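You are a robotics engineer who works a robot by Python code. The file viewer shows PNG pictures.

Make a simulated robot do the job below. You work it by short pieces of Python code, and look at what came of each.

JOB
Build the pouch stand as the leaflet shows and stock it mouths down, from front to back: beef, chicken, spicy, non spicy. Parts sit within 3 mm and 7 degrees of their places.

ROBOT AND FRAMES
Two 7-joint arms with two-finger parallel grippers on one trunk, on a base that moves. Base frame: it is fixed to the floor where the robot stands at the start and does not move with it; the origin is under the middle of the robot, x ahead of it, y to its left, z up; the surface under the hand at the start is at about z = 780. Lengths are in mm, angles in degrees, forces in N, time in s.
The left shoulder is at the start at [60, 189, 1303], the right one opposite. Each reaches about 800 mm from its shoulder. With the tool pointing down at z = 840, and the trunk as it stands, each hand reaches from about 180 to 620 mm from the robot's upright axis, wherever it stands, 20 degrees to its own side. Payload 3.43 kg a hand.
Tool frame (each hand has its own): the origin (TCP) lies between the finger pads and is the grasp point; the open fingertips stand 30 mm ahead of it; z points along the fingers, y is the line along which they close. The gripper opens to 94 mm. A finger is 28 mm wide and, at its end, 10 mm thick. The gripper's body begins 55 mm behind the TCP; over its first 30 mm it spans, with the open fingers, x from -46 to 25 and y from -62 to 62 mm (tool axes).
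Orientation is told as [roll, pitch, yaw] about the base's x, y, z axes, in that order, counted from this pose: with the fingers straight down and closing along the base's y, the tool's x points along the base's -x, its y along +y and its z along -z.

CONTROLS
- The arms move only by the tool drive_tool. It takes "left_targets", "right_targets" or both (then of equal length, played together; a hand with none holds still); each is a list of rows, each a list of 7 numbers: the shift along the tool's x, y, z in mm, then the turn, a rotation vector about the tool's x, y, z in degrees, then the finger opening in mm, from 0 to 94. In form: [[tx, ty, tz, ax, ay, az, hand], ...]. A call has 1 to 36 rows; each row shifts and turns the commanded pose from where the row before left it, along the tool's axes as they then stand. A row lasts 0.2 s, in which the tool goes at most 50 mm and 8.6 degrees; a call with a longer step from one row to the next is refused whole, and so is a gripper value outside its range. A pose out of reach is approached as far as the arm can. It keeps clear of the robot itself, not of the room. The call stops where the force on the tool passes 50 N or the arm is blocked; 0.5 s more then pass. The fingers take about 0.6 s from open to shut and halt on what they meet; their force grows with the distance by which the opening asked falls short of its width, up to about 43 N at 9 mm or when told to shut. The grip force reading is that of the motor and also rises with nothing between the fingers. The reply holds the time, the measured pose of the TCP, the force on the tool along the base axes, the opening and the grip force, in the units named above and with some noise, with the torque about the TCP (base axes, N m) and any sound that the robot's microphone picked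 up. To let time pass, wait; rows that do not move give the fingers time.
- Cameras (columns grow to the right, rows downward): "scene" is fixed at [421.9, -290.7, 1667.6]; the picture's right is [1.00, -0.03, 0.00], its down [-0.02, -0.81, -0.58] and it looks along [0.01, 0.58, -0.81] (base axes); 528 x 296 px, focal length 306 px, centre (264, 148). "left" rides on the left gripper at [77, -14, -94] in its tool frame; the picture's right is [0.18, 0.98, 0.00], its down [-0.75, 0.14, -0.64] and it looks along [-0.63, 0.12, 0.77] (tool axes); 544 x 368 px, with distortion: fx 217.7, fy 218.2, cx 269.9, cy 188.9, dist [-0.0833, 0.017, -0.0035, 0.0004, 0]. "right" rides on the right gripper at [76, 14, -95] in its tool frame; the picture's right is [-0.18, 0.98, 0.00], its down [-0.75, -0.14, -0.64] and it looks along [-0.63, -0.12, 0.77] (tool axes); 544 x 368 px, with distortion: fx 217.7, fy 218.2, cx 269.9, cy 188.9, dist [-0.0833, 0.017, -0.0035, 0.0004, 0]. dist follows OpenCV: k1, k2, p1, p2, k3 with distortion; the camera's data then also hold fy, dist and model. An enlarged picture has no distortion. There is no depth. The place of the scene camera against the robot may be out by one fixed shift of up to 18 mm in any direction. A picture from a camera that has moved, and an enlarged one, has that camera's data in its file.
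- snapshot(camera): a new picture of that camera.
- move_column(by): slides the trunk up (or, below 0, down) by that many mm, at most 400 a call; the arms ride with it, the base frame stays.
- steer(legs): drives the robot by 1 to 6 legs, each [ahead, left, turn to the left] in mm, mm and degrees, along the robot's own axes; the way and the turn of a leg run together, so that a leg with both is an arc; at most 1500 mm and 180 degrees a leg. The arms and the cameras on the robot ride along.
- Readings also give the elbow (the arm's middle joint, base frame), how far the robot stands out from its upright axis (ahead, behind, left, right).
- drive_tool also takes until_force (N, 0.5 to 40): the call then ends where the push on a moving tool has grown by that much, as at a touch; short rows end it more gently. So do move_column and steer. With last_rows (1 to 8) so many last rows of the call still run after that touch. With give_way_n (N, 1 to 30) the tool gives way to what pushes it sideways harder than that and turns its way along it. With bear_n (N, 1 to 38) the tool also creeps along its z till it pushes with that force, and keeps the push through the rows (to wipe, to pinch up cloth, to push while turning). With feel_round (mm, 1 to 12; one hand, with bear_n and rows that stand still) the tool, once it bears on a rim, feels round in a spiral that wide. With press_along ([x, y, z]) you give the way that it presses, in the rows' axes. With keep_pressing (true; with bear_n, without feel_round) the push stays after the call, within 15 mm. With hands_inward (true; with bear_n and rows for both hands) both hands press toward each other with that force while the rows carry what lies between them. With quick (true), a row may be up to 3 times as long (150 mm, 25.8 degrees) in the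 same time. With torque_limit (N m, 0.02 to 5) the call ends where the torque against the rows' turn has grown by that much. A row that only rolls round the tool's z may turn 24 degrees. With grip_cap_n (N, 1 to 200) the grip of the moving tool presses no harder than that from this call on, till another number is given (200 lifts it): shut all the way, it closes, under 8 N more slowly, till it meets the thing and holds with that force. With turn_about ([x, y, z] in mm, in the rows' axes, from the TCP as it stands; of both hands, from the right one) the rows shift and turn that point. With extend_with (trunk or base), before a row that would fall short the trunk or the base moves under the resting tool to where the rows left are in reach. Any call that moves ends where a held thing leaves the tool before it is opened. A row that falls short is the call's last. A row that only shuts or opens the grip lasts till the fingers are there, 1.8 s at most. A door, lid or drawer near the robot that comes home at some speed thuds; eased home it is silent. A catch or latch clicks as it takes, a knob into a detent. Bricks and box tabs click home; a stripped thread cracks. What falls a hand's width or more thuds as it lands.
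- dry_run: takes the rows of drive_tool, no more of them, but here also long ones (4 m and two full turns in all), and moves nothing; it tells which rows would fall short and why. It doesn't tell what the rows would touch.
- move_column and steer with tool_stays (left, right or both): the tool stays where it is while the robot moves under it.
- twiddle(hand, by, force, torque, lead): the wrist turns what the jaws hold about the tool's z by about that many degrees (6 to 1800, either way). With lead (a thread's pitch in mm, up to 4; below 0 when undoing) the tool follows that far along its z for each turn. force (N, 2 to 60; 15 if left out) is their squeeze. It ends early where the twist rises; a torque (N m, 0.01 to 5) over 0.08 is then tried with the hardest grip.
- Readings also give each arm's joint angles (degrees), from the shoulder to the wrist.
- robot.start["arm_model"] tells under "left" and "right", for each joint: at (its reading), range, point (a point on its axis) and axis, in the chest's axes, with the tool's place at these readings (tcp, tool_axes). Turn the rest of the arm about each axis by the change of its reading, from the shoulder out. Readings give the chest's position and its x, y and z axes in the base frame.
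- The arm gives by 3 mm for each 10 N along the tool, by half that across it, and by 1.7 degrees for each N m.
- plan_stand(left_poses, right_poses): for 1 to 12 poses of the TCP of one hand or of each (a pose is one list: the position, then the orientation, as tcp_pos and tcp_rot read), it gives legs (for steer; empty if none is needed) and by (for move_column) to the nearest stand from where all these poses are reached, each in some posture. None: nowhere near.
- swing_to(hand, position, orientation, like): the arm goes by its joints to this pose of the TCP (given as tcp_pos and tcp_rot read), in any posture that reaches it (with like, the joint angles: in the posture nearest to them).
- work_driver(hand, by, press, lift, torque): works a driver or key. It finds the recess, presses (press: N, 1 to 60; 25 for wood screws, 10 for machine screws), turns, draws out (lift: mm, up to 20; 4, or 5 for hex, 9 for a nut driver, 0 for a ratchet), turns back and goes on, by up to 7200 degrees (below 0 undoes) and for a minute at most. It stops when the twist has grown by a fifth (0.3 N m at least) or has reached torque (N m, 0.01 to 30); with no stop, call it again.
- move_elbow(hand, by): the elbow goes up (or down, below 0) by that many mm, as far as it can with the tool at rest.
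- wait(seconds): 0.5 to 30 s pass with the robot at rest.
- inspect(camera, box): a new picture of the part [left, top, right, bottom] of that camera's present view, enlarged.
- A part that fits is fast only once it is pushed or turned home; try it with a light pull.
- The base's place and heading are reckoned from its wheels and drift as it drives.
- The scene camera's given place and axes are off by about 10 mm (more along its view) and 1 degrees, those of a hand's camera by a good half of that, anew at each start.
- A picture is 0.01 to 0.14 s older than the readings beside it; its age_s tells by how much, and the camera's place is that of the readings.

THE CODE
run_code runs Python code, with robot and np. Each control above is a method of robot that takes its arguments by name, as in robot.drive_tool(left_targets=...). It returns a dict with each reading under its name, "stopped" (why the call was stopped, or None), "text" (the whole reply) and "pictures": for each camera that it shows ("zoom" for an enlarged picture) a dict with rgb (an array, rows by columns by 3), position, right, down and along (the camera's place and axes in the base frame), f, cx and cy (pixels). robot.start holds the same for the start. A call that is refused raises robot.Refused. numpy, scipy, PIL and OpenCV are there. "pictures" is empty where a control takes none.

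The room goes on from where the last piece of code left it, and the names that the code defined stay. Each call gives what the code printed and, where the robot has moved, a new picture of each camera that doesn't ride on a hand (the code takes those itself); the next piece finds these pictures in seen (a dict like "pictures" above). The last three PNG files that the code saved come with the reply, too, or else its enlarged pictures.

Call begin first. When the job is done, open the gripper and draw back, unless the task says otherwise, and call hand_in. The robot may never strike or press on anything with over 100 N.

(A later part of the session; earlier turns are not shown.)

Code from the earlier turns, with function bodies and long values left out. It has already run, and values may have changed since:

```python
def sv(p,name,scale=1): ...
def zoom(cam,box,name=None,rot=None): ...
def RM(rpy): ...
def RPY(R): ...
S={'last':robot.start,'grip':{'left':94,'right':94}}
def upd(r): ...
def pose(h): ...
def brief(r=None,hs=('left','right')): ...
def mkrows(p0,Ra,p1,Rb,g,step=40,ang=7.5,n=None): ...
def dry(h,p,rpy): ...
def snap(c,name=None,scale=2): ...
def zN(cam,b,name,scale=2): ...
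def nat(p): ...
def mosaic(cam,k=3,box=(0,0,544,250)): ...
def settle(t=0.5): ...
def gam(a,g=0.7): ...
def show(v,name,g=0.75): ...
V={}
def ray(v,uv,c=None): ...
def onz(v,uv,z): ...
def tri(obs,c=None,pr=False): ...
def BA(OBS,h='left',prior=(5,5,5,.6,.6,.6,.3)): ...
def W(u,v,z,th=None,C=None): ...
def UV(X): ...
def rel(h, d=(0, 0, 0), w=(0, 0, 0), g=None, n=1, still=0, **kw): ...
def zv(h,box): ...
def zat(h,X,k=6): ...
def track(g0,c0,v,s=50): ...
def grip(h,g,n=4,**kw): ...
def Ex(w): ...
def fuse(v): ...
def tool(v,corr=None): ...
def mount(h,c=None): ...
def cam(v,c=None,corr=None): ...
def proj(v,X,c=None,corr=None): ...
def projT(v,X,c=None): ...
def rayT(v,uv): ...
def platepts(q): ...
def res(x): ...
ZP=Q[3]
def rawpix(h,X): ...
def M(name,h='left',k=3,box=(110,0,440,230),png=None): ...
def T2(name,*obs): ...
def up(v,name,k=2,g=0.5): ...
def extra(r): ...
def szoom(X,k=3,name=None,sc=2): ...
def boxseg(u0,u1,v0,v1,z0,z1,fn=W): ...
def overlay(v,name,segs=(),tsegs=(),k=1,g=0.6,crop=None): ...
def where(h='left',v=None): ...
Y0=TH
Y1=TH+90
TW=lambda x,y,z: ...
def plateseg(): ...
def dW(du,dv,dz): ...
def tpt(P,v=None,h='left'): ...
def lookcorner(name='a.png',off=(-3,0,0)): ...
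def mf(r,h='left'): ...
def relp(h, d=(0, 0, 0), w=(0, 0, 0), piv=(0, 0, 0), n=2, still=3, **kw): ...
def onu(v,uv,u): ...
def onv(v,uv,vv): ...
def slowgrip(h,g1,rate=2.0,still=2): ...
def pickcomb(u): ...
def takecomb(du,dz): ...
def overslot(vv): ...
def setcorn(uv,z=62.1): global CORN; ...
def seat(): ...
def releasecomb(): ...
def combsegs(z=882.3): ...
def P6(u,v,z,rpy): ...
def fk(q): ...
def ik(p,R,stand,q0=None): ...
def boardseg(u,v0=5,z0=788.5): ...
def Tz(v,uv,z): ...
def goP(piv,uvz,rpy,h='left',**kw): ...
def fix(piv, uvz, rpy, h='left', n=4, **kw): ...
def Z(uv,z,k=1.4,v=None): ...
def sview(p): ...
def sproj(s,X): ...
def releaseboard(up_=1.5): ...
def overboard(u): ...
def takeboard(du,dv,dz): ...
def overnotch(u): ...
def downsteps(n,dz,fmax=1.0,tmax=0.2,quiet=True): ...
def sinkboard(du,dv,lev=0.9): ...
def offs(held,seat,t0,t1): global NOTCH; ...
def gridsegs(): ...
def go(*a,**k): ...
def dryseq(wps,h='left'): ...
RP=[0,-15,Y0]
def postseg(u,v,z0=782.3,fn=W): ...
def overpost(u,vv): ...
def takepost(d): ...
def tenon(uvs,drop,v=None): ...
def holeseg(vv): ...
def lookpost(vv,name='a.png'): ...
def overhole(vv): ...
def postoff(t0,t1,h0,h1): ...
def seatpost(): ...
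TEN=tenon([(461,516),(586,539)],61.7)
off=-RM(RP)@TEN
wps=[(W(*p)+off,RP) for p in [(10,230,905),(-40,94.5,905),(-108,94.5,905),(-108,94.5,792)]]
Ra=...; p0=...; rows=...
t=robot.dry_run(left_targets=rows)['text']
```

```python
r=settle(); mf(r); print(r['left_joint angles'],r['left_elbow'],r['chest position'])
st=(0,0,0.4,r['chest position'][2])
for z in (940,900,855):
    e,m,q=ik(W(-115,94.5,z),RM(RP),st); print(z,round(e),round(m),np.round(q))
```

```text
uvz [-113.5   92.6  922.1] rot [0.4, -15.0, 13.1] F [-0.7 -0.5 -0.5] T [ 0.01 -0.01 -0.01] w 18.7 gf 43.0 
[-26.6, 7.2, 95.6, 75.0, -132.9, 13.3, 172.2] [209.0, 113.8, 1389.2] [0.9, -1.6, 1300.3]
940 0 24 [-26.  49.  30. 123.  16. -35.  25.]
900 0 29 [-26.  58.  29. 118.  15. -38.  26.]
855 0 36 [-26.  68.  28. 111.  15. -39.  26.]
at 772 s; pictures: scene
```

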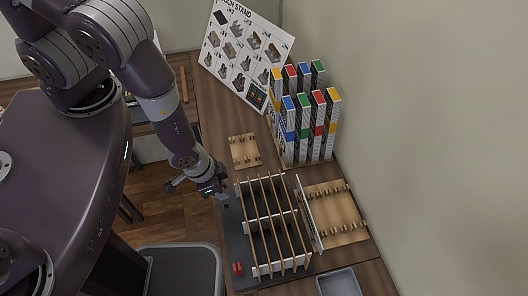

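```python
def swingpath(q1):
    q0=np.array(S['last']['left_joint angles']); c=np.array(S['last']['chest position']); Rb=Ex([0,0,S['last']['robot x, y, heading'][2]])
    for a in np.linspace(0,1,7):
        p,R,J=fk(q0+(np.array(q1)-q0)*a); p=Rb@p+c; R=Rb@R
        print(np.round(UV(p+R@[0,0,60])),np.round(UV(p+R@[90,0,-95])))
go('left',W(-95,94.5,985),RP); print(S['last']['left_joint angles'])
e,m,q=ik(W(-95,94.5,985),RM(RP),st); print(np.round(q),m); swingpath(q)
```

```text
left [319.8 112.5 984.2] [  0.1 -14.8  12.9] F [-0.2, 0.0, 0.5] T [-0.01, 0.0, 0.01] w 18.7 gf 43.0
[-23.0, 0.8, 80.8, 92.8, -126.2, 10.8, 161.6]
[-23.  38.  30. 126.  19. -27.  18.] 21.251706394176907
[-80.  95. 927.] [-207.   94. 1053.]
[-122.  100.  921.] [-226.   96. 1067.]
[-151.   86.  922.] [-238.   89. 1079.]
[-159.   64.  924.] [-240.   79. 1083.]
[-143.   50.  925.] [-234.   72. 1077.]
[-112.   57.  925.] [-221.   75. 1066.]
[-79.  92. 927.] [-206.   92. 1053.]
at 773 s; pictures: scene
```

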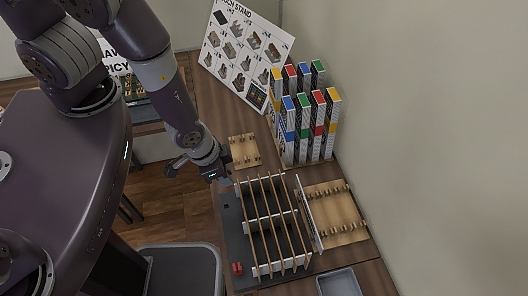

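```python
r=upd(robot.swing_to(hand='left',position=[float(x) for x in W(-95,94.5,985)],orientation=[0,-15,float(Y0)],like=[float(x) for x in q])); mf(r); print(r['left_joint angles'],extra(r))
vv=94.5
goP(TEN,(-108,vv,905),RP,quiet=True)
r=goP(TEN,(-108,vv,820),RP,quiet=True,until_force=4); assert not r['stopped']
r=fix(TEN,(-106.5,vv,806),RP,n=7,until_force=3); mf(r)
downsteps(6,1.0,0.8,1)
lookpost(vv); print(S['last']['left_joint angles'])
```

```text
Traceback (most recent call last):
  File "code117", line 2, in <module>
    r=upd(robot.swing_to(hand='left',position=[float(x) for x in W(-95,94.5,985)],orientation=[0,-15,float(Y0)],like=[float(x) for x in q])); mf(r); print(r['left_joint angles'],extra(r))
          ~~~~~~~~~~~~~~^^^^^^^^^^^^^^^^^^^^^^^^^^^^^^^^^^^^^^^^^^^^^^^^^^^^^^^^^^^^^^^^^^^^^^^^^^^^^^^^^^^^^^^^^^^^^^^^^^^^^^^^^^^^^^^^^^^
Refused: it found no way there; nothing moved
at 773 s; pictures: scene
```

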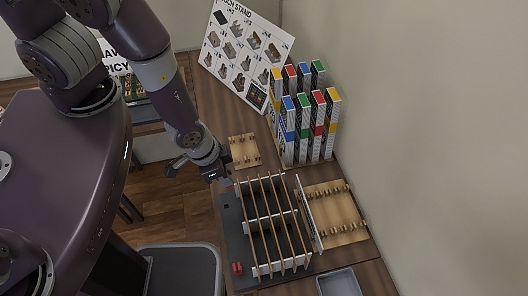

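```python
dry('left',W(-60,110,1010),[0,0,Y0])
go('left',W(-60,110,1010),[0,0,Y0]); print(S['last']['left_joint angles'])
e,m,q=ik(W(-60,110,1010),RM([0,0,Y0]),st); print(np.round(q),m); swingpath(q)
```

```text
left hand would fall short: row 2 (row 2: the arm can't take that pose from this posture; short by 6.0 mm and 2.0 degrees; another posture of the arm reaches the last pose; with extend_with the robot looks for a place from which the rows are in reach)
left [ 345.8  132.1 1005.9] [-0.2 -1.8 12.9] F [-0.4, 0.5, 0.1] T [0.03, -0.01, 0.01] w 18.7 gf 43.2
["left hand out of reach, approached as far as the arm can: row 2 (row 2: the arm can't take that pose from this posture; short by 6.0 mm and 2.0 degrees)"]
Traceback (most recent call last):
  File "code118", line 3, in <module>
    go('left',W(-60,110,1010),[0,0,Y0]); print(S['last']['left_joint angles'])
    ~~^^^^^^^^^^^^^^^^^^^^^^^^^^^^^^^^^
  File "code101", line 6, in go
    if 'out of reach' in r['text']: raise RuntimeError('short')
                                    ^^^^^^^^^^^^^^^^^^^^^^^^^^^
RuntimeError: short
at 773 s; pictures: scene
```

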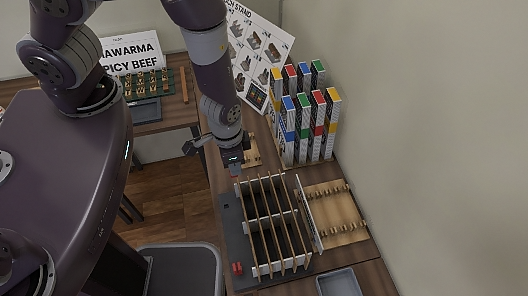

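```python
print(S['last']['left_joint angles'])
e,m,q=ik(W(-60,110,1010),RM([0,0,Y0]),st); print(np.round(q),m); swingpath(q)
r=upd(robot.swing_to(hand='left',position=[float(x) for x in W(-60,110,1010)],orientation=[0,0,float(Y0)],like=[float(x) for x in q])); mf(r); print(r['left_joint angles'],extra(r))
```

```text
[-11.6, 33.7, 26.4, 118.6, -118.7, 0.7, 143.1]
[-11.  29.  35. 111.   1.   6.  23.] 36.395800139529925
[-63. 109. 947.] [-158.  109. 1099.]
[-56. 112. 947.] [-154.  110. 1097.]
[-52. 115. 948.] [-150.  112. 1097.]
[-51. 118. 948.] [-149.  113. 1098.]
[-52. 119. 948.] [-148.  113. 1100.]
[-55. 116. 948.] [-148.  112. 1102.]
[-58. 109. 949.] [-148.  109. 1104.]
uvz [ -59.9  111.5 1009. ] rot [-1.2, -0.3, 12.8] F [ 0.7 -0.6 -1.5] T [-0.    0.04  0.02] w 18.7 gf 43.0 
[-9.7, 38.8, 10.3, 128.2, -151.3, -2.0, 173.7] []
at 777 s; pictures: scene
```

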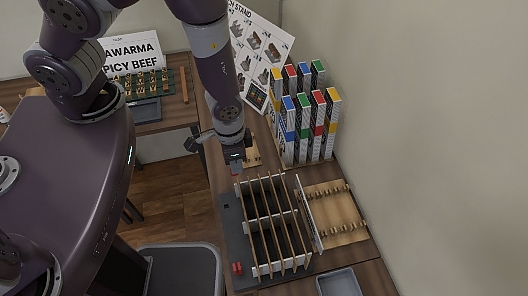

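```python
tg=W(30,40,1020)
e,m,q=ik(tg,RM([0,0,Y0]),st,np.array([-15,50,5,105,0,20,28.])); print(np.round(q),m); swingpath(q)
r=upd(robot.swing_to(hand='left',position=[float(x) for x in tg],orientation=[0,0,float(Y0)],like=[float(x) for x in q])); mf(r); print(r['left_joint angles'],extra(r))
```

```text
[-15.  51.   5. 102.   0.  22.  27.] 31.210654884781757
[-60. 111. 951.] [-152.  114. 1105.]
[-12.  99. 950.] [-120.  102. 1092.]
[ 26.  98. 951.] [ -94.   94. 1084.]
[ 48. 102. 951.] [ -75.   88. 1081.]
[ 52.  99. 949.] [ -65.   78. 1083.]
[ 43.  80. 944.] [ -61.   63. 1089.]
[ 31.  39. 942.] [ -59.   40. 1097.]
Traceback (most recent call last):
  File "code120", line 4, in <module>
    r=upd(robot.swing_to(hand='left',position=[float(x) for x in tg],orientation=[0,0,float(Y0)],like=[float(x) for x in q])); mf(r); print(r['left_joint angles'],extra(r))
          ~~~~~~~~~~~~~~^^^^^^^^^^^^^^^^^^^^^^^^^^^^^^^^^^^^^^^^^^^^^^^^^^^^^^^^^^^^^^^^^^^^^^^^^^^^^^^^^^^^^^^^^^^^^^^^^^^^
Refused: it found no way there; nothing moved
at 777 s; pictures: scene
```

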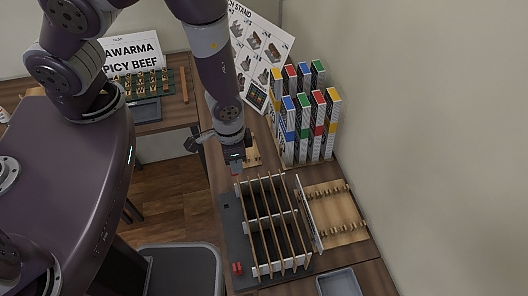

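```python
def ja(): print(S['last']['left_joint angles'])
try:
    for y in (50,90,130):
        go('left',W(-60,110,1010),[0,0,Y0+y],quiet=True); ja()
except RuntimeError as e: ja()
```

```text
['left hand out of reach, approached as far as the arm can: row 1 (row 1: joint 7 at its end (1 is at the shoulder); short by 1.0 mm and 7.0 degrees)']
[-9.6, 39.5, 9.1, 128.9, -151.2, -2.0, 173.6]
at 777 s; pictures: scene
```

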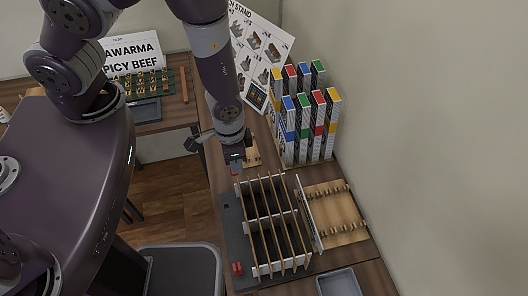

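```python
go('left',W(-60,110,1015),[0,0,Y0-35],quiet=True); ja()
def tryswing(uvz,rpy,q0):
    e,m,q=ik(W(*uvz),RM(rpy),st,np.array(q0,float)); print(uvz,np.round(q),round(m))
    try:
        r=upd(robot.swing_to(hand='left',position=[float(x) for x in W(*uvz)],orientation=[float(x) for x in rpy],like=[float(x) for x in q])); mf(r); ja(); return abs(r['left_joint angles'][4])<50
    except robot.Refused as ex: print(ex); return False
for uvz,rpy in [((-30,70,1030),[0,0,Y0-35]),((0,60,1030),[0,0,Y0]),((30,40,1020),[0,0,Y0])]:
    if tryswing(uvz,rpy,[-15,45,8,112,0,15,20]): break
```

```text
['left hand out of reach, approached as far as the arm can: row 4 (row 4: joint 5 at its end (1 is at the shoulder); short by 2.0 mm and 3.0 degrees)']
Traceback (most recent call last):
  File "code122", line 2, in <module>
    go('left',W(-60,110,1015),[0,0,Y0-35],quiet=True); ja()
    ~~^^^^^^^^^^^^^^^^^^^^^^^^^^^^^^^^^^^^^^^^^^^^^^^
  File "code101", line 6, in go
    if 'out of reach' in r['text']: raise RuntimeError('short')
                                    ^^^^^^^^^^^^^^^^^^^^^^^^^^^
RuntimeError: short
at 778 s; pictures: scene
```

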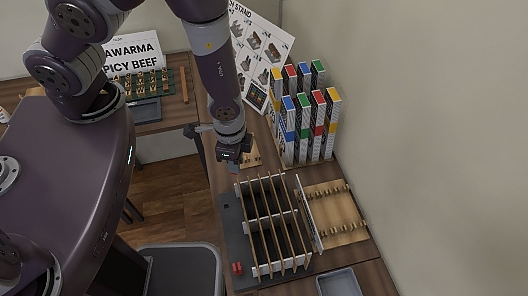

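```python
ja(); mf(S['last'])
def tryswing(uvz,rpy,q0):
    e,m,q=ik(W(*uvz),RM(rpy),st,np.array(q0,float)); print(uvz,np.round(q),round(m))
    try:
        r=upd(robot.swing_to(hand='left',position=[float(x) for x in W(*uvz)],orientation=[float(x) for x in rpy],like=[float(x) for x in q])); mf(r); ja(); return abs(r['left_joint angles'][4])<50
    except robot.Refused as ex: print(ex); return False
for uvz,rpy in [((-30,70,1030),[0,0,Y0-10]),((0,60,1040),[0,0,Y0]),((-60,110,1040),[0,10,Y0])]:
    if tryswing(uvz,rpy,[-15,45,8,112,0,15,20]): break
```

```text
[-10.2, 42.9, 1.4, 132.8, -165.0, -2.6, 163.0]
uvz [ -60.   110.5 1013.3] rot [-0.6, -0.4, -12.2] F [-0.4 -0.   1. ] T [-0.01  0.04  0.03] w 18.7 gf 43.1 
(-30, 70, 1030) [-15.  39.  14. 114.   0.  13.  17.] 33
it found no way there; nothing moved
(0, 60, 1040) [-14.  43.   8. 111.   0.  19.  26.] 34
it found no way there; nothing moved
(-60, 110, 1040) [ -8.  32.  24. 111.   9.  23.  12.] 32
it found no way there; nothing moved
at 778 s; pictures: scene
```

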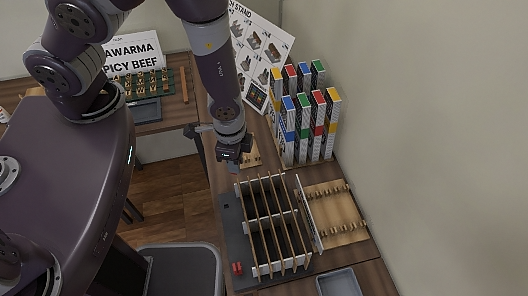

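```python
def fkw(q):
    c=np.array(S['last']['chest position']); Rb=Ex([0,0,S['last']['robot x, y, heading'][2]]); p,R,J=fk(np.array(q,float)); return Rb@p+c,Rb@R
def jrows(qs):
    rows=[]; p0,Ra=fkw(qs[0])
    for q in qs[1:]:
        p,R=fkw(q); rows+=mkrows(p0,Ra,p,R,S['grip']['left'],30,6); p0,Ra=p,R
    return rows
q0=np.array(S['last']['left_joint angles']); qs=[q0]
for a in np.linspace(0,1,5)[1:]:
    q=q0.copy(); q[5]=q0[5]+(-18-q0[5])*a; q[4]=q0[4]+12*a; q[6]=q0[6]-5*a; qs.append(q)
qa=qs[-1].copy()
for a in np.linspace(0,1,21)[1:]:
    q=qa.copy(); q[4]=qa[4]*(1-a); q[6]=qa[6]+(20-qa[6])*a; qs.append(q)
for q in qs[::4]:
    p,R=fkw(q); print(np.round(UV(p+R@[0,0,60])),np.round(UV(p+R@[90,0,-95])),np.round(RPY(R)))
rows=jrows(qs); print(len(rows),robot.dry_run(left_targets=rows)['text'])
```

```text
[-61. 110. 955.] [-143.  150. 1110.] [ -1.  -0. -12.]
[-131.  103.  965.] [-173.  137. 1136.] [-7. 14. -6.]
[-117.   62.  966.] [-170.  117. 1128.] [-14.   9.  -3.]
[-84.  34. 968.] [-159.  100. 1117.] [-18.   1.   0.]
[-41.  27. 971.] [-141.   90. 1105.] [-18.  -7.   5.]
[ -1.  43. 972.] [-123.   91. 1094.] [-14. -15.   9.]
[ 26.  77. 973.] [-110.  101. 1087.] [ -7. -20.  11.]
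24 every row is in reach
at 778 s; pictures: scene
```

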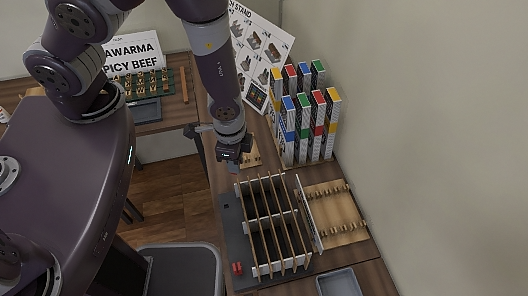

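```python
for part in (rows[:8],rows[8:16],rows[16:]):
    r=upd(robot.drive_tool(left_targets=part)); mf(r); ja()
    if extra(r): print(extra(r)); break
```

```text
uvz [-103.8   70.  1022.2] rot [-14.3, 8.5, -3.3] F [-0.7 -0.3 -1.7] T [ 0.   -0.03  0.02] w 18.7 gf 43.0 
[-10.3, 39.6, 7.6, 129.5, -122.4, -18.1, 130.8]
uvz [ -45.1   46.1 1026.1] rot [-17.8, -7.3, 4.6] F [-0.4 -0.4  0. ] T [-0.01  0.02  0.01] w 18.7 gf 42.6 
[-10.2, 25.2, 34.7, 112.6, -75.4, -16.1, 90.0]
uvz [   5.2   83.9 1027.4] rot [-7.2, -19.5, 11.3] F [-0.3  0.3  0.6] T [ 0.01 -0.    0.01] w 18.7 gf 43.3 
[-10.5, -0.3, 76.9, 82.3, -45.5, 0.6, 65.9]
at 784 s; pictures: scene
```

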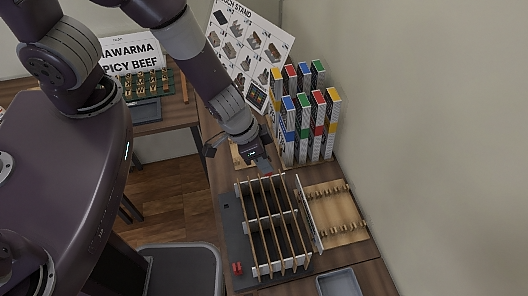

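```python
print(S['last']['left_elbow'])
r=upd(robot.move_elbow(hand='left',by=50)); mf(r); ja(); print(r['left_elbow'],extra(r))
```

```text
[218.4, 160.3, 1459.2]
uvz [   5.    84.2 1027.4] rot [-7.2, -19.5, 11.3] F [ 0.3 -0.8 -0.4] T [ 0.02 -0.04 -0.01] w 18.7 gf 42.9 
[-10.5, -0.4, 76.9, 82.3, -45.5, 0.5, 65.9]
[218.4, 160.3, 1459.2] ['left hand out of reach, approached as far as the arm can: row 1']
at 785 s; pictures: scene
```

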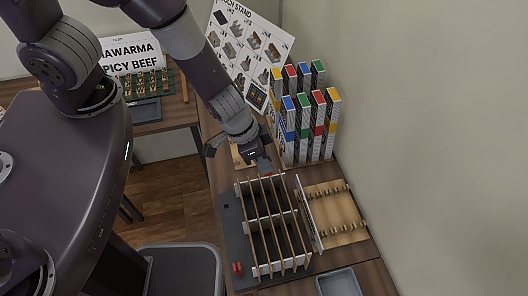

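```python
def inplane(p,tilt,yaw=Y0,daz=0):
    L=S['last']; hd=L['robot x, y, heading'][2]; sh=np.array(L['chest position'])+Ex([0,0,hd])@np.array([58.5,187.8,0])
    az=np.arctan2(p[1]-sh[1],p[0]-sh[0])+np.radians(daz); return Ex(np.array([-np.sin(az),np.cos(az),0])*(-tilt))@RM([0,0,yaw])
for uvz in [(-30,90,1000),(-70,94,975),(-100,94,960),(-112,94,920)]:
    p=W(*uvz); go('left',p,R=inplane(p,20),quiet=True,step=25); mf(S['last']); ja()
```

```text
uvz [ -28.8   91.  1000.2] rot [-8.4, -18.3, 14.3] F [ 1.3  0.2 -0.5] T [-0.02 -0.01 -0.01] w 18.7 gf 43.1 
[-11.7, -10.0, 94.6, 75.1, -43.1, 0.2, 67.6]
uvz [-71.2  92.7 974.8] rot [-9.3, -17.6, 14.4] F [0.8 1.1 0.8] T [ 0.02 -0.07  0.01] w 18.7 gf 42.5 
[-14.6, -3.6, 90.4, 85.5, 0.6, -12.3, 26.7]
uvz [-99.9  94.  958.9] rot [-10.4, -17.3, 14.4] F [ 1.3 -0.3 -0.4] T [-0.01 -0.01  0.  ] w 18.7 gf 43.6 
[-17.0, 4.1, 86.2, 91.8, -0.4, -22.3, 30.0]
uvz [-110.7   94.1  919.7] rot [-10.4, -17.3, 14.4] F [-0.2 -0.9 -0.4] T [-0.    0.03  0.  ] w 18.7 gf 43.0 
[-18.8, 15.8, 85.7, 87.3, 1.1, -29.0, 30.5]
at 789 s; pictures: scene
```

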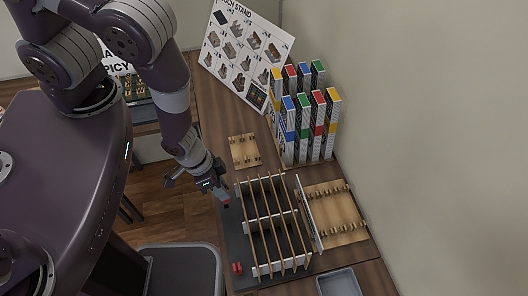

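```python
vv=94.5
goP(TEN,(-108,vv,850),RP,quiet=True,until_force=4); ja()
r=goP(TEN,(-108,vv,820),RP,quiet=True,until_force=4); assert not r['stopped']
r=fix(TEN,(-106.5,vv,806),RP,n=7,until_force=3); mf(r)
downsteps(6,1.0,0.8,1)
lookpost(vv); ja()
```

```text
[-26.3, 22.4, 77.7, 87.6, 26.7, -21.6, 13.3]
uvz [-112.1   95.2  868.4] rot [0.3, -14.9, 12.6] F [ 0.2  0.1 -0.5] T [-0.03  0.02  0.  ] w 18.7 gf 42.8 
uvz [-112.7   94.6  863.6] rot [0.3, -14.9, 12.7] F [-0.4  0.7  0.9] T [-0.02  0.   -0.03] w 18.7 gf 43.2 
tenon [-107.    94.3  802.1] [  0.24 -14.89  12.67]
[-26.0, 34.5, 78.9, 76.1, 24.4, -23.2, 15.0]
at 798 s; pictures: scene, a.png
```

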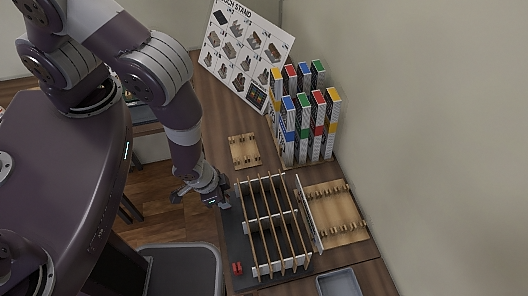

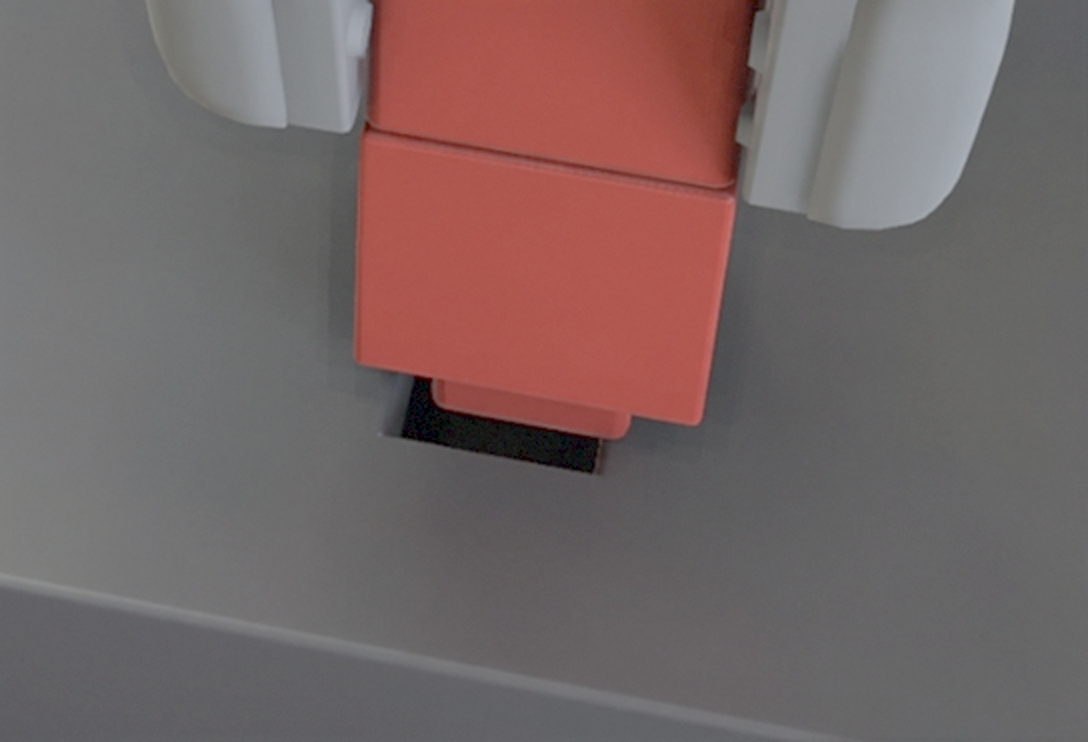

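```python
du,dv=postoff((432,406),(627,441),(379,434),(603,475))
r=relp('left',(0,0,1.2),n=1,still=0)
r=relp('left',(du,dv,0),n=3); mf(r)
ok=downsteps(4,1.2,1.2,1)
lookpost(94.5)
```

```text
[[-113.8, 100.3], [-113.7, 88.5], [-116.2, 103.0], [-116.2, 89.6]]
du,dv,yaw -1.78 1.9 -0.1
uvz [-114.2   96.9  865.9] rot [0.3, -14.9, 12.6] F [-0.2  0.3 -0.6] T [ 0.02 -0.   -0.01] w 18.7 gf 43.2 
uvz [-114.1   96.   859.8] rot [0.3, -14.9, 12.6] F [ 0.3 -0.   0.2] T [-0.04 -0.01  0.  ] w 18.7 gf 43.6 
tenon [-108.4   96.3  798.6] [  0.29 -14.9   12.62]
at 802 s; pictures: scene, a.png
```

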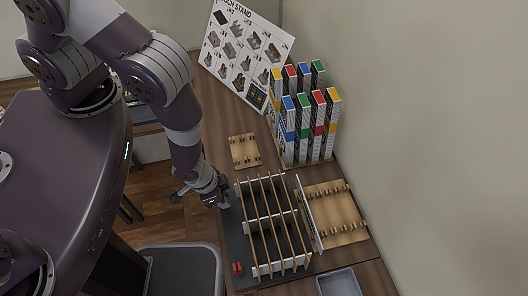

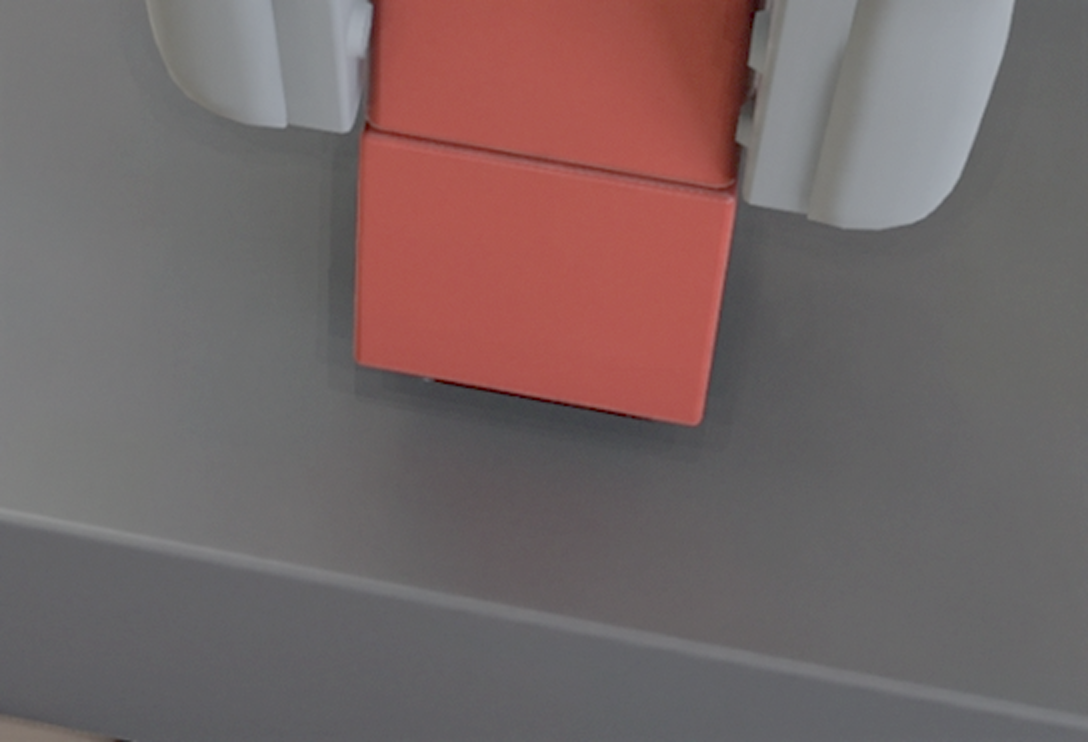

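```python
downsteps(9,1.2,6,1); print(np.round(UV(tpt(TEN)),1))
r=relp('left',(0,0,1.8),n=1); mf(r)
r=grip('left',25,4); r=slowgrip('left',38,5,1)
r=relp('left',(-8,0,45),n=6,still=0,until_force=4); assert not r['stopped']
v=zat('left',W(-109,94.5,820),3); overlay(v,'b.png',postseg(-109,94.5,792.3),k=1)
p=W(-120,94.5,915); go('left',p,R=inplane(p,12),quiet=True); ja()
go('left',W(-115,94.5,950),[0,0,Y0],quiet=True); ja()
go('left',W(20,20,980),[0,0,Y0+45],quiet=True,g=16); ja()
go('left',W(113,-41,945),[0,0,Y1],quiet=True); ja()
r=go('left',W(113,-41,915),[0,0,Y1],until_force=4)
v=M('t',box=(150,0,400,200)); print(where(v=v))
overlay(v,'a.png',boxseg(111,115,-110,120,854,854),k=1.4)
```

```text
uvz [-114.1   96.7  854.8] rot [0.3, -15.1, 12.8] F [0.5 0.4 8.3] T [ 0.   -0.08  0.  ] w 18.7 gf 42.4 
[-108.2   96.9  793.1]
uvz [-114.1   96.7  854.8] rot [0.3, -15.1, 12.8] F [ 0.4 -0.2  5.3] T [-0.04 -0.04  0.  ] w 18.7 gf 42.7 
[-18.8, 16.7, 84.0, 84.9, -1.6, -18.1, 33.1]
[-19.1, 23.0, 61.2, 96.9, 0.7, -1.1, 31.1]
[-17.6, 37.9, 43.3, 73.6, -0.1, 25.4, 75.8]
[-18.6, 66.6, 24.9, 45.1, -0.1, 43.0, 121.6]
left [551.   25.8 916. ] [  0.2  -0.1 102.9] F [-0.7, -0.5, -0.9] T [0.01, 0.0, 0.03] w 16.2 gf 0.1
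(array([112.5, -41.7, 915.6]), array([  0.11,  -0.1 , 102.91]))
at 821 s; pictures: scene, b.png, a.png
```

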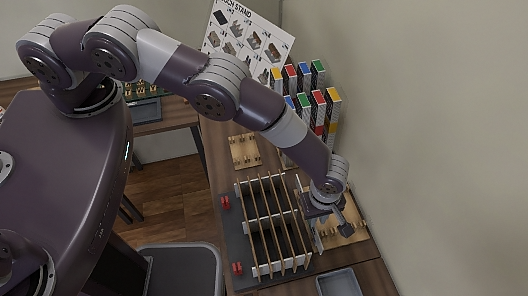

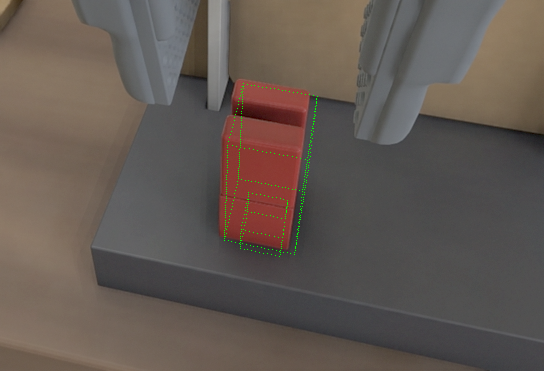

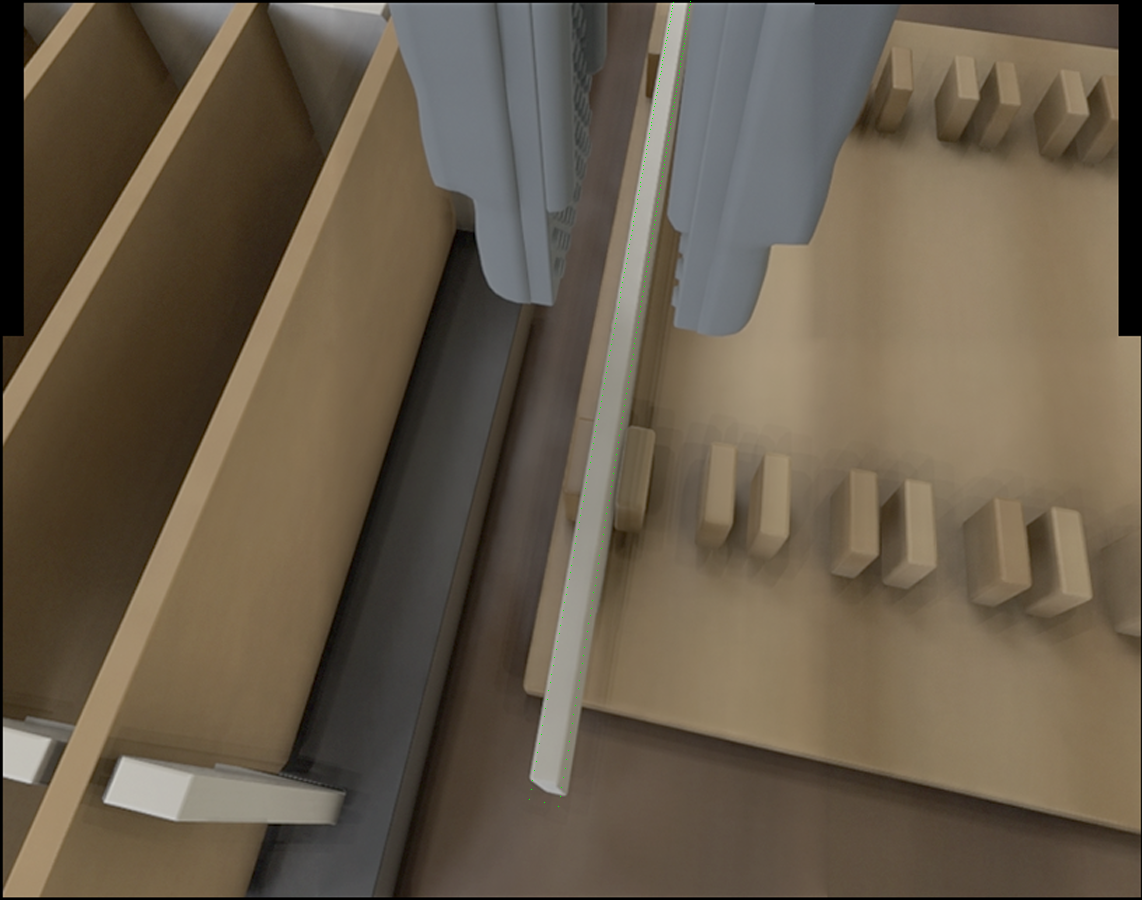

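```python
print(Z((531,778),854),Z((552,790),854),Z((669,5),854),Z((686,5),854))
r=relp('left',(0.2,1.3,0),n=1,still=0)
r=relp('left',(0,0,-75.5),n=15,still=1,until_force=4); mf(r); assert not r['stopped']
r=grip('left',0,5); mf(r); assert 3<r['left_gripper_width']<9
r=rel('left',(0,0,25),n=8,until_force=8); mf(r); assert not r['stopped']
r=rel('left',(0,0,95),n=5,still=2); mf(r)
v=M('h',box=(200,0,350,200),k=4); print(where(v=v))
overlay(v,'a.png',tsegs=boxseg(68-229,68,-2,2,-14,32,TW)+boxseg(36-165,36,-2,2,32,51,TW),k=1)
szoom(tpt([-45,0,20]),3,'b.png');
```

```text
[ 110.7 -107.8  854. ] [ 113.8 -108.5  854. ] [110.1  36.6 854. ] [114.   37.4 854. ]
uvz [114.1 -39.6 840.5] rot [0.2, -0.1, 102.9] F [ 0.3  0.2 -0.4] T [ 0.01 -0.02 -0.02] w 16.2 gf 0.0 
uvz [114.5 -39.2 840.5] rot [0.4, 0.0, 103.0] F [ 0.1 -0.2  0.4] T [ 0.02  0.03 -0.01] w 7.6 gf 42.6 
uvz [113.3 -39.2 864. ] rot [0.4, 0.1, 103.0] F [ 0.7  0.1 -0.6] T [-0.06  0.01 -0.02] w 7.6 gf 42.8 
uvz [113.1 -40.  959.3] rot [0.4, 0.0, 103.0] F [-0.3  0.4 -0.2] T [-0.    0.03  0.03] w 7.6 gf 43.4 
(array([113.2, -39.2, 959.1]), array([  0.37,   0.16, 102.9 ]))
at 830 s; pictures: scene, a.png, b.png
```

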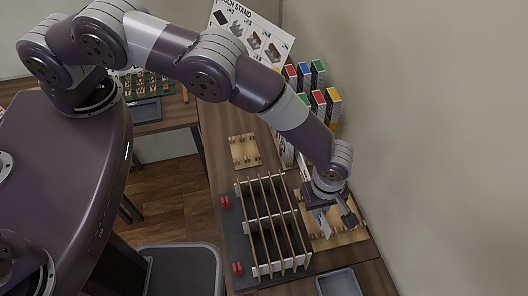

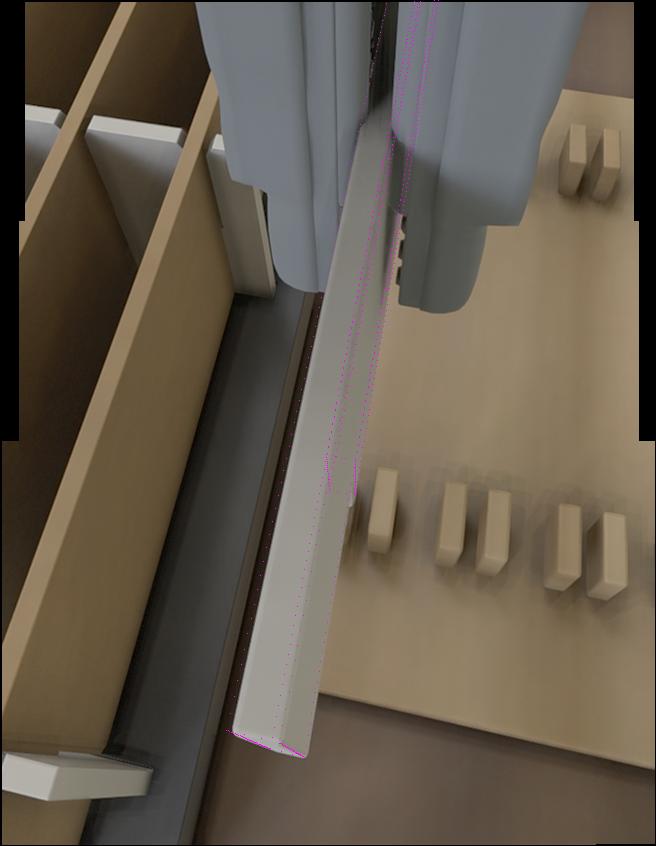

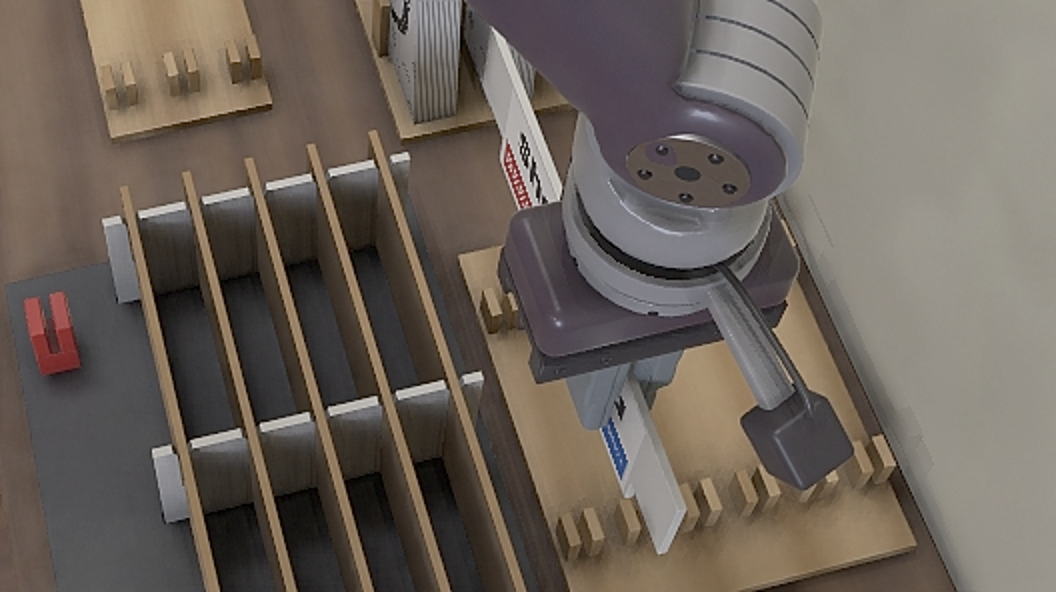

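```python
print(Tz(V['h'],(352,505),51),Tz(V['h'],(306,757),32),Tz(V['h'],(232,733),-14))
EAR=np.array([48.2,0,32.])
go('left',W(-109,-47,960),[0,0,Y1],quiet=True); ja()
r=goP(EAR,(-109,-95,885),[0,-0.5,Y1-0.1],until_force=4,quiet=True)
r=fix(EAR,(-109,-95,868),[0,-0.5,Y1-0.1],n=8,until_force=3); mf(r)
def looksign():
    v=M('t',box=(200,0,350,200),k=5); print(where(v=v),np.round(UV(tpt(EAR,v)),1))
    overlay(v,'a.png',postseg(-109,-94.5,792.3)[:12],k=1)
    szoom(W(-109,94,850),6,'b.png')
looksign()
```

```text
[37.35506543 -1.81091413 51.        ] [67.93668036 -2.1740714  32.        ] [ 68.08612034   1.57383183 -14.        ]
[-37.9, 32.9, 49.3, 83.5, 0.3, 14.0, 140.3]
uvz [-107.6  -46.7  900.3] rot [0.0, -0.6, 102.9] F [ 0.3 -0.2 -0.6] T [-0.03 -0.   -0.01] w 7.6 gf 42.9 
(array([-107.7,  -47.1,  900.7]), array([ -0.02,  -0.52, 102.89])) [-107.7  -95.   868.3]
at 837 s; pictures: scene, a.png, b.png
```

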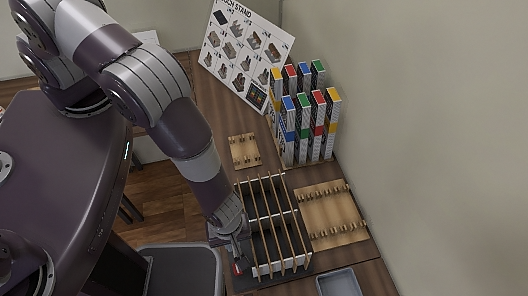

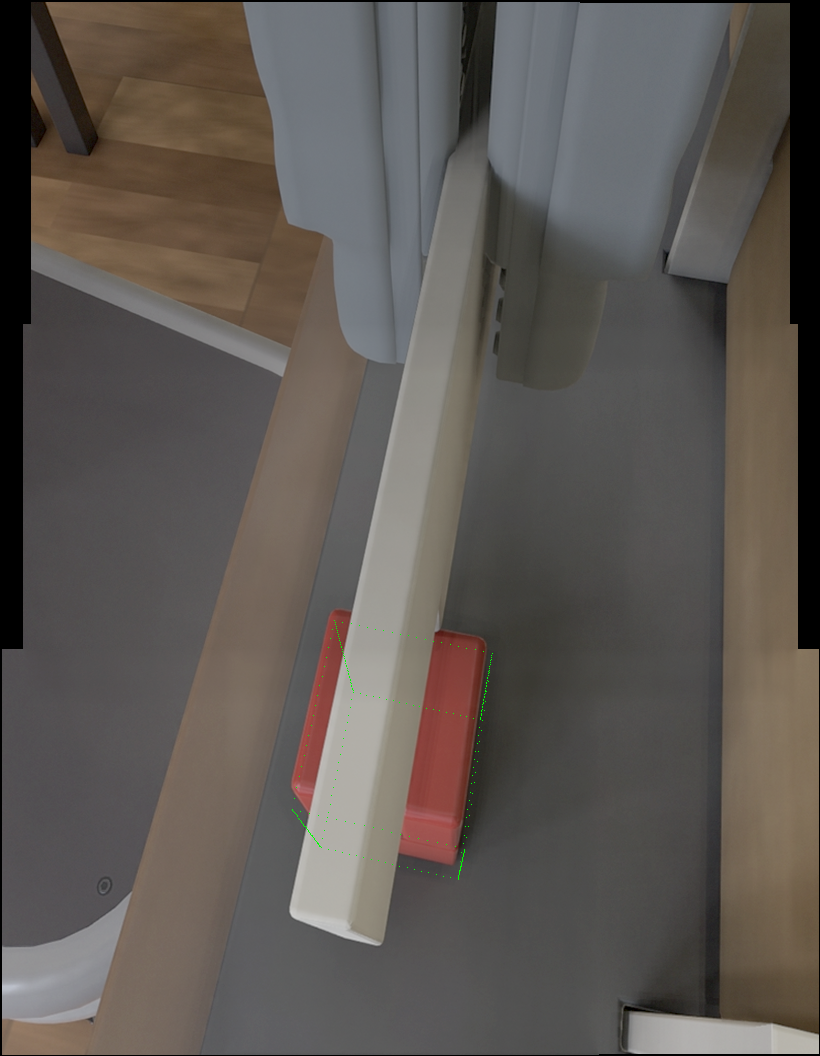

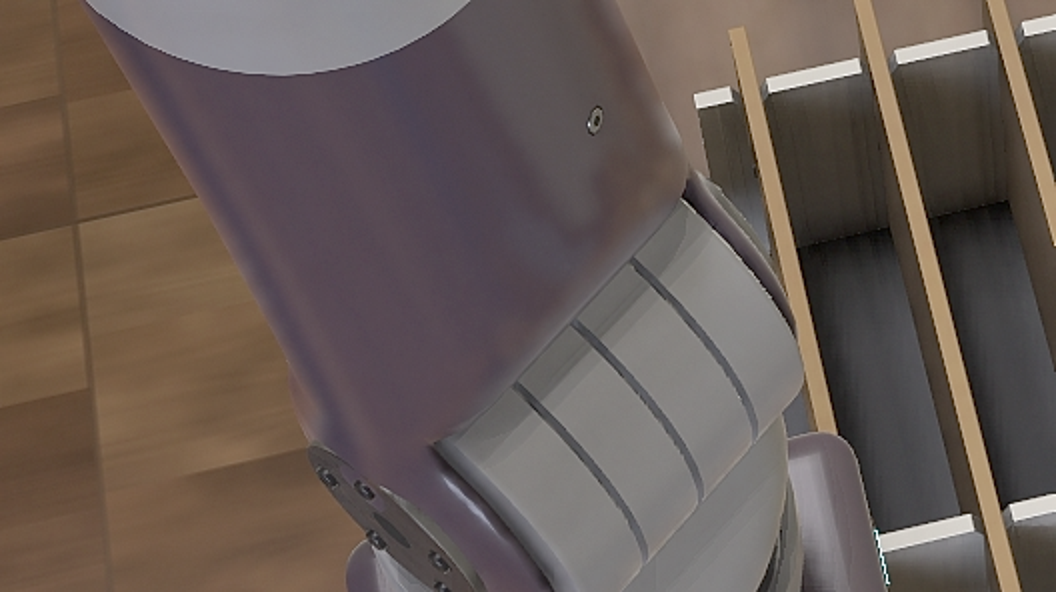

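```python
v=V['t']; P4=np.array([Z(uv,845,1) for uv in [(489,637),(331,607),(290,792),(462,823)]]); print(P4, P4.mean(0))
print('tab corner',np.round(UV(tpt([37.4,-0.2,51],v)),1),'ear',np.round(UV(tpt([48.2,-0.2,32],v)),1))
print('plate front edge',[Z(uv,ZP,1).tolist() for uv in [(368,362),(202,1050)]])
pc=P4.mean(0); du=pc[0]-UV(tpt([48.2,-0.2,32],v))[0]; dv=pc[1]+10.9-UV(tpt([37.4,-0.2,51],v))[1]; print(du,dv)
r=relp('left',(du,dv,-1),n=2); mf(r)
ok=downsteps(8,2.5,0.8,0.15); print(ok)
looksign()
```

```text
[[ -99.6  -82.7  845. ]
 [-119.9  -83.   845. ]
 [-119.7 -102.9  845. ]
 [ -99.7 -102.2  845. ]] [-109.725  -92.7    845.   ]
tab corner [-107.5  -84.1  849.4] ear [-107.5  -95.   868.3]
plate front edge [[-129.0, -30.8, 802.4], [-128.9, -128.3, 802.4]]
-2.2496095875712285 2.2723898209118403
uvz [-111.2  -44.9  900.1] rot [0.0, -0.6, 102.9] F [-0.1 -0.1 -0.4] T [ 0.01 -0.01  0.  ] w 7.6 gf 43.2 
uvz [-109.9  -44.8  880.8] rot [0.0, -0.6, 102.9] F [-0.1 -0.3 -0.8] T [-0.04 -0.01  0.01] w 7.6 gf 42.6 
True
(array([-109.8,  -44.5,  880. ]), array([  0.01,  -0.53, 102.9 ])) [-109.8  -92.4  847.6]
at 845 s; pictures: scene, a.png, b.png
```

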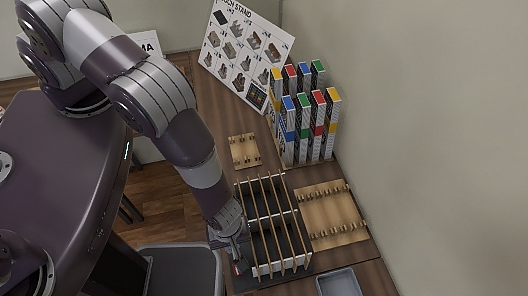

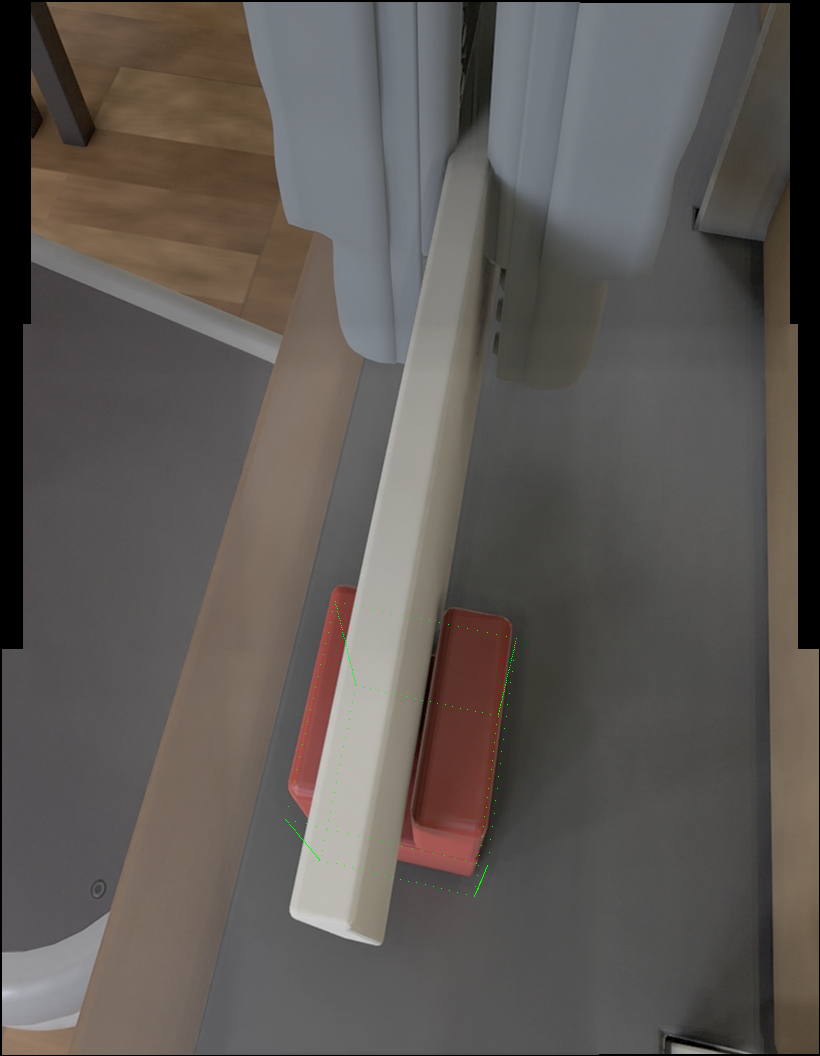

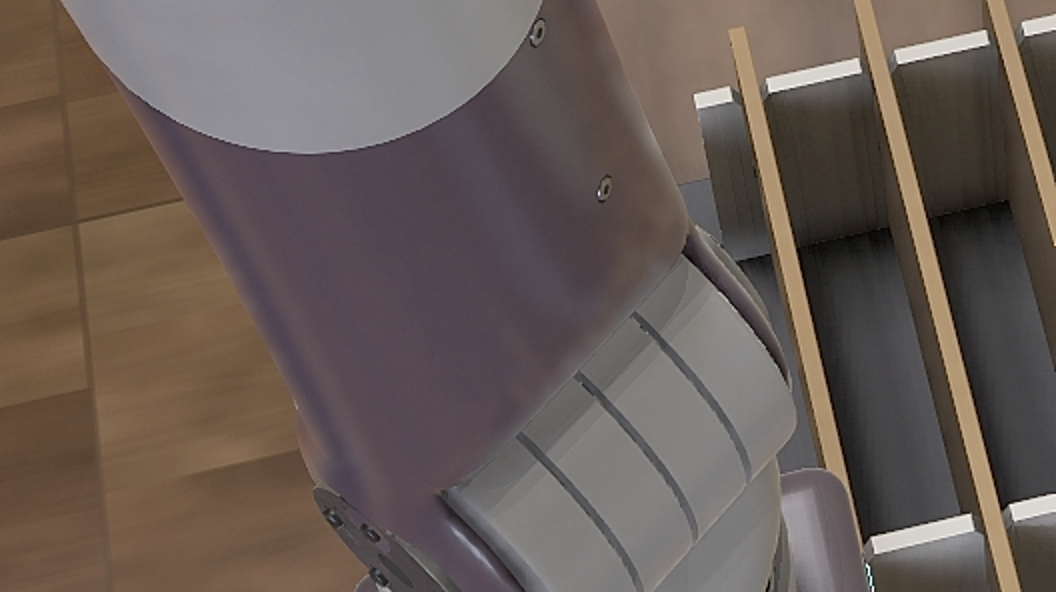

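```python
ok=downsteps(8,1.5,0.6,0.12); print(ok,np.round(UV(tpt(EAR)),1))
if ok:
    r=relp('left',(0,0,-1),(-0.4,0,0),EAR,n=1); mf(r)
    ok=downsteps(12,1.5,1.5,0.2); print(ok,np.round(UV(tpt(EAR)),1))
v=M('t',box=(200,0,350,200),k=4); print(where(v=v),np.round(UV(tpt(EAR,v)),1)); overlay(v,'a.png')
```

```text
uvz [-109.6  -44.6  872.2] rot [0.0, -0.8, 103.1] F [ 0.8 -0.5  0.3] T [ 0.13 -0.02 -0.1 ] w 7.6 gf 42.7 
False [-109.4  -92.4  839.5]
(array([-109.8,  -45. ,  871.9]), array([  0.01,  -0.85, 103.12])) [-109.6  -92.7  839.2]
at 849 s; pictures: scene, a.png
```

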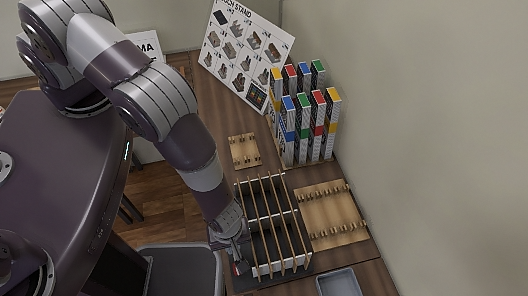

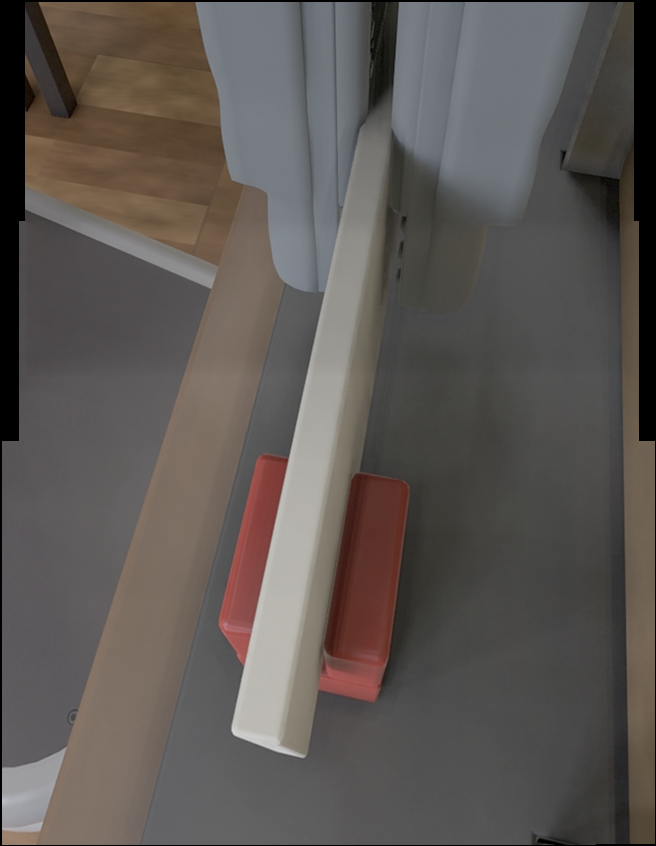

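```python
r=relp('left',(0,-1.2,0.8),(0,0,-0.15),EAR,n=2); mf(r)
ok=downsteps(5,1.3,0.9,0.15); print(ok,np.round(UV(tpt(EAR)),1))
if ok:
    r=relp('left',(0,0,-1),(-0.4,0,0),EAR,n=1); mf(r)
    ok=downsteps(12,1.5,2,0.25); print(ok,np.round(UV(tpt(EAR)),1))
v=M('t',box=(200,0,350,200),k=4); print(where(v=v),np.round(UV(tpt(EAR,v)),1)); overlay(v,'a.png')
```

```text
uvz [-110.6  -44.7  871.9] rot [0.1, -0.5, 103.3] F [ 0.5  0.2 -0.5] T [-0.   -0.01  0.04] w 7.6 gf 42.7 
uvz [-110.7  -45.9  865.5] rot [0.1, -0.7, 102.8] F [ 0.1  0.  -0.1] T [-0.04 -0.03  0.02] w 7.6 gf 43.4 
True [-110.8  -93.7  832.9]
uvz [-110.6  -45.2  863.6] rot [0.1, -0.7, 102.8] F [ 0.4  0.1 -0.2] T [-0.   -0.02  0.01] w 7.6 gf 42.9 
uvz [-111.1  -45.1  857.2] rot [0.1, -0.3, 102.8] F [0.7 0.9 5.1] T [-0.28 -0.01 -0.03] w 7.6 gf 42.8 
False [-111.3  -93.1  824.9]
(array([-111. ,  -46.4,  856.8]), array([  0.03,  -0.29, 102.82])) [-111.1  -94.5  824.6]
at 860 s; pictures: scene, a.png
```

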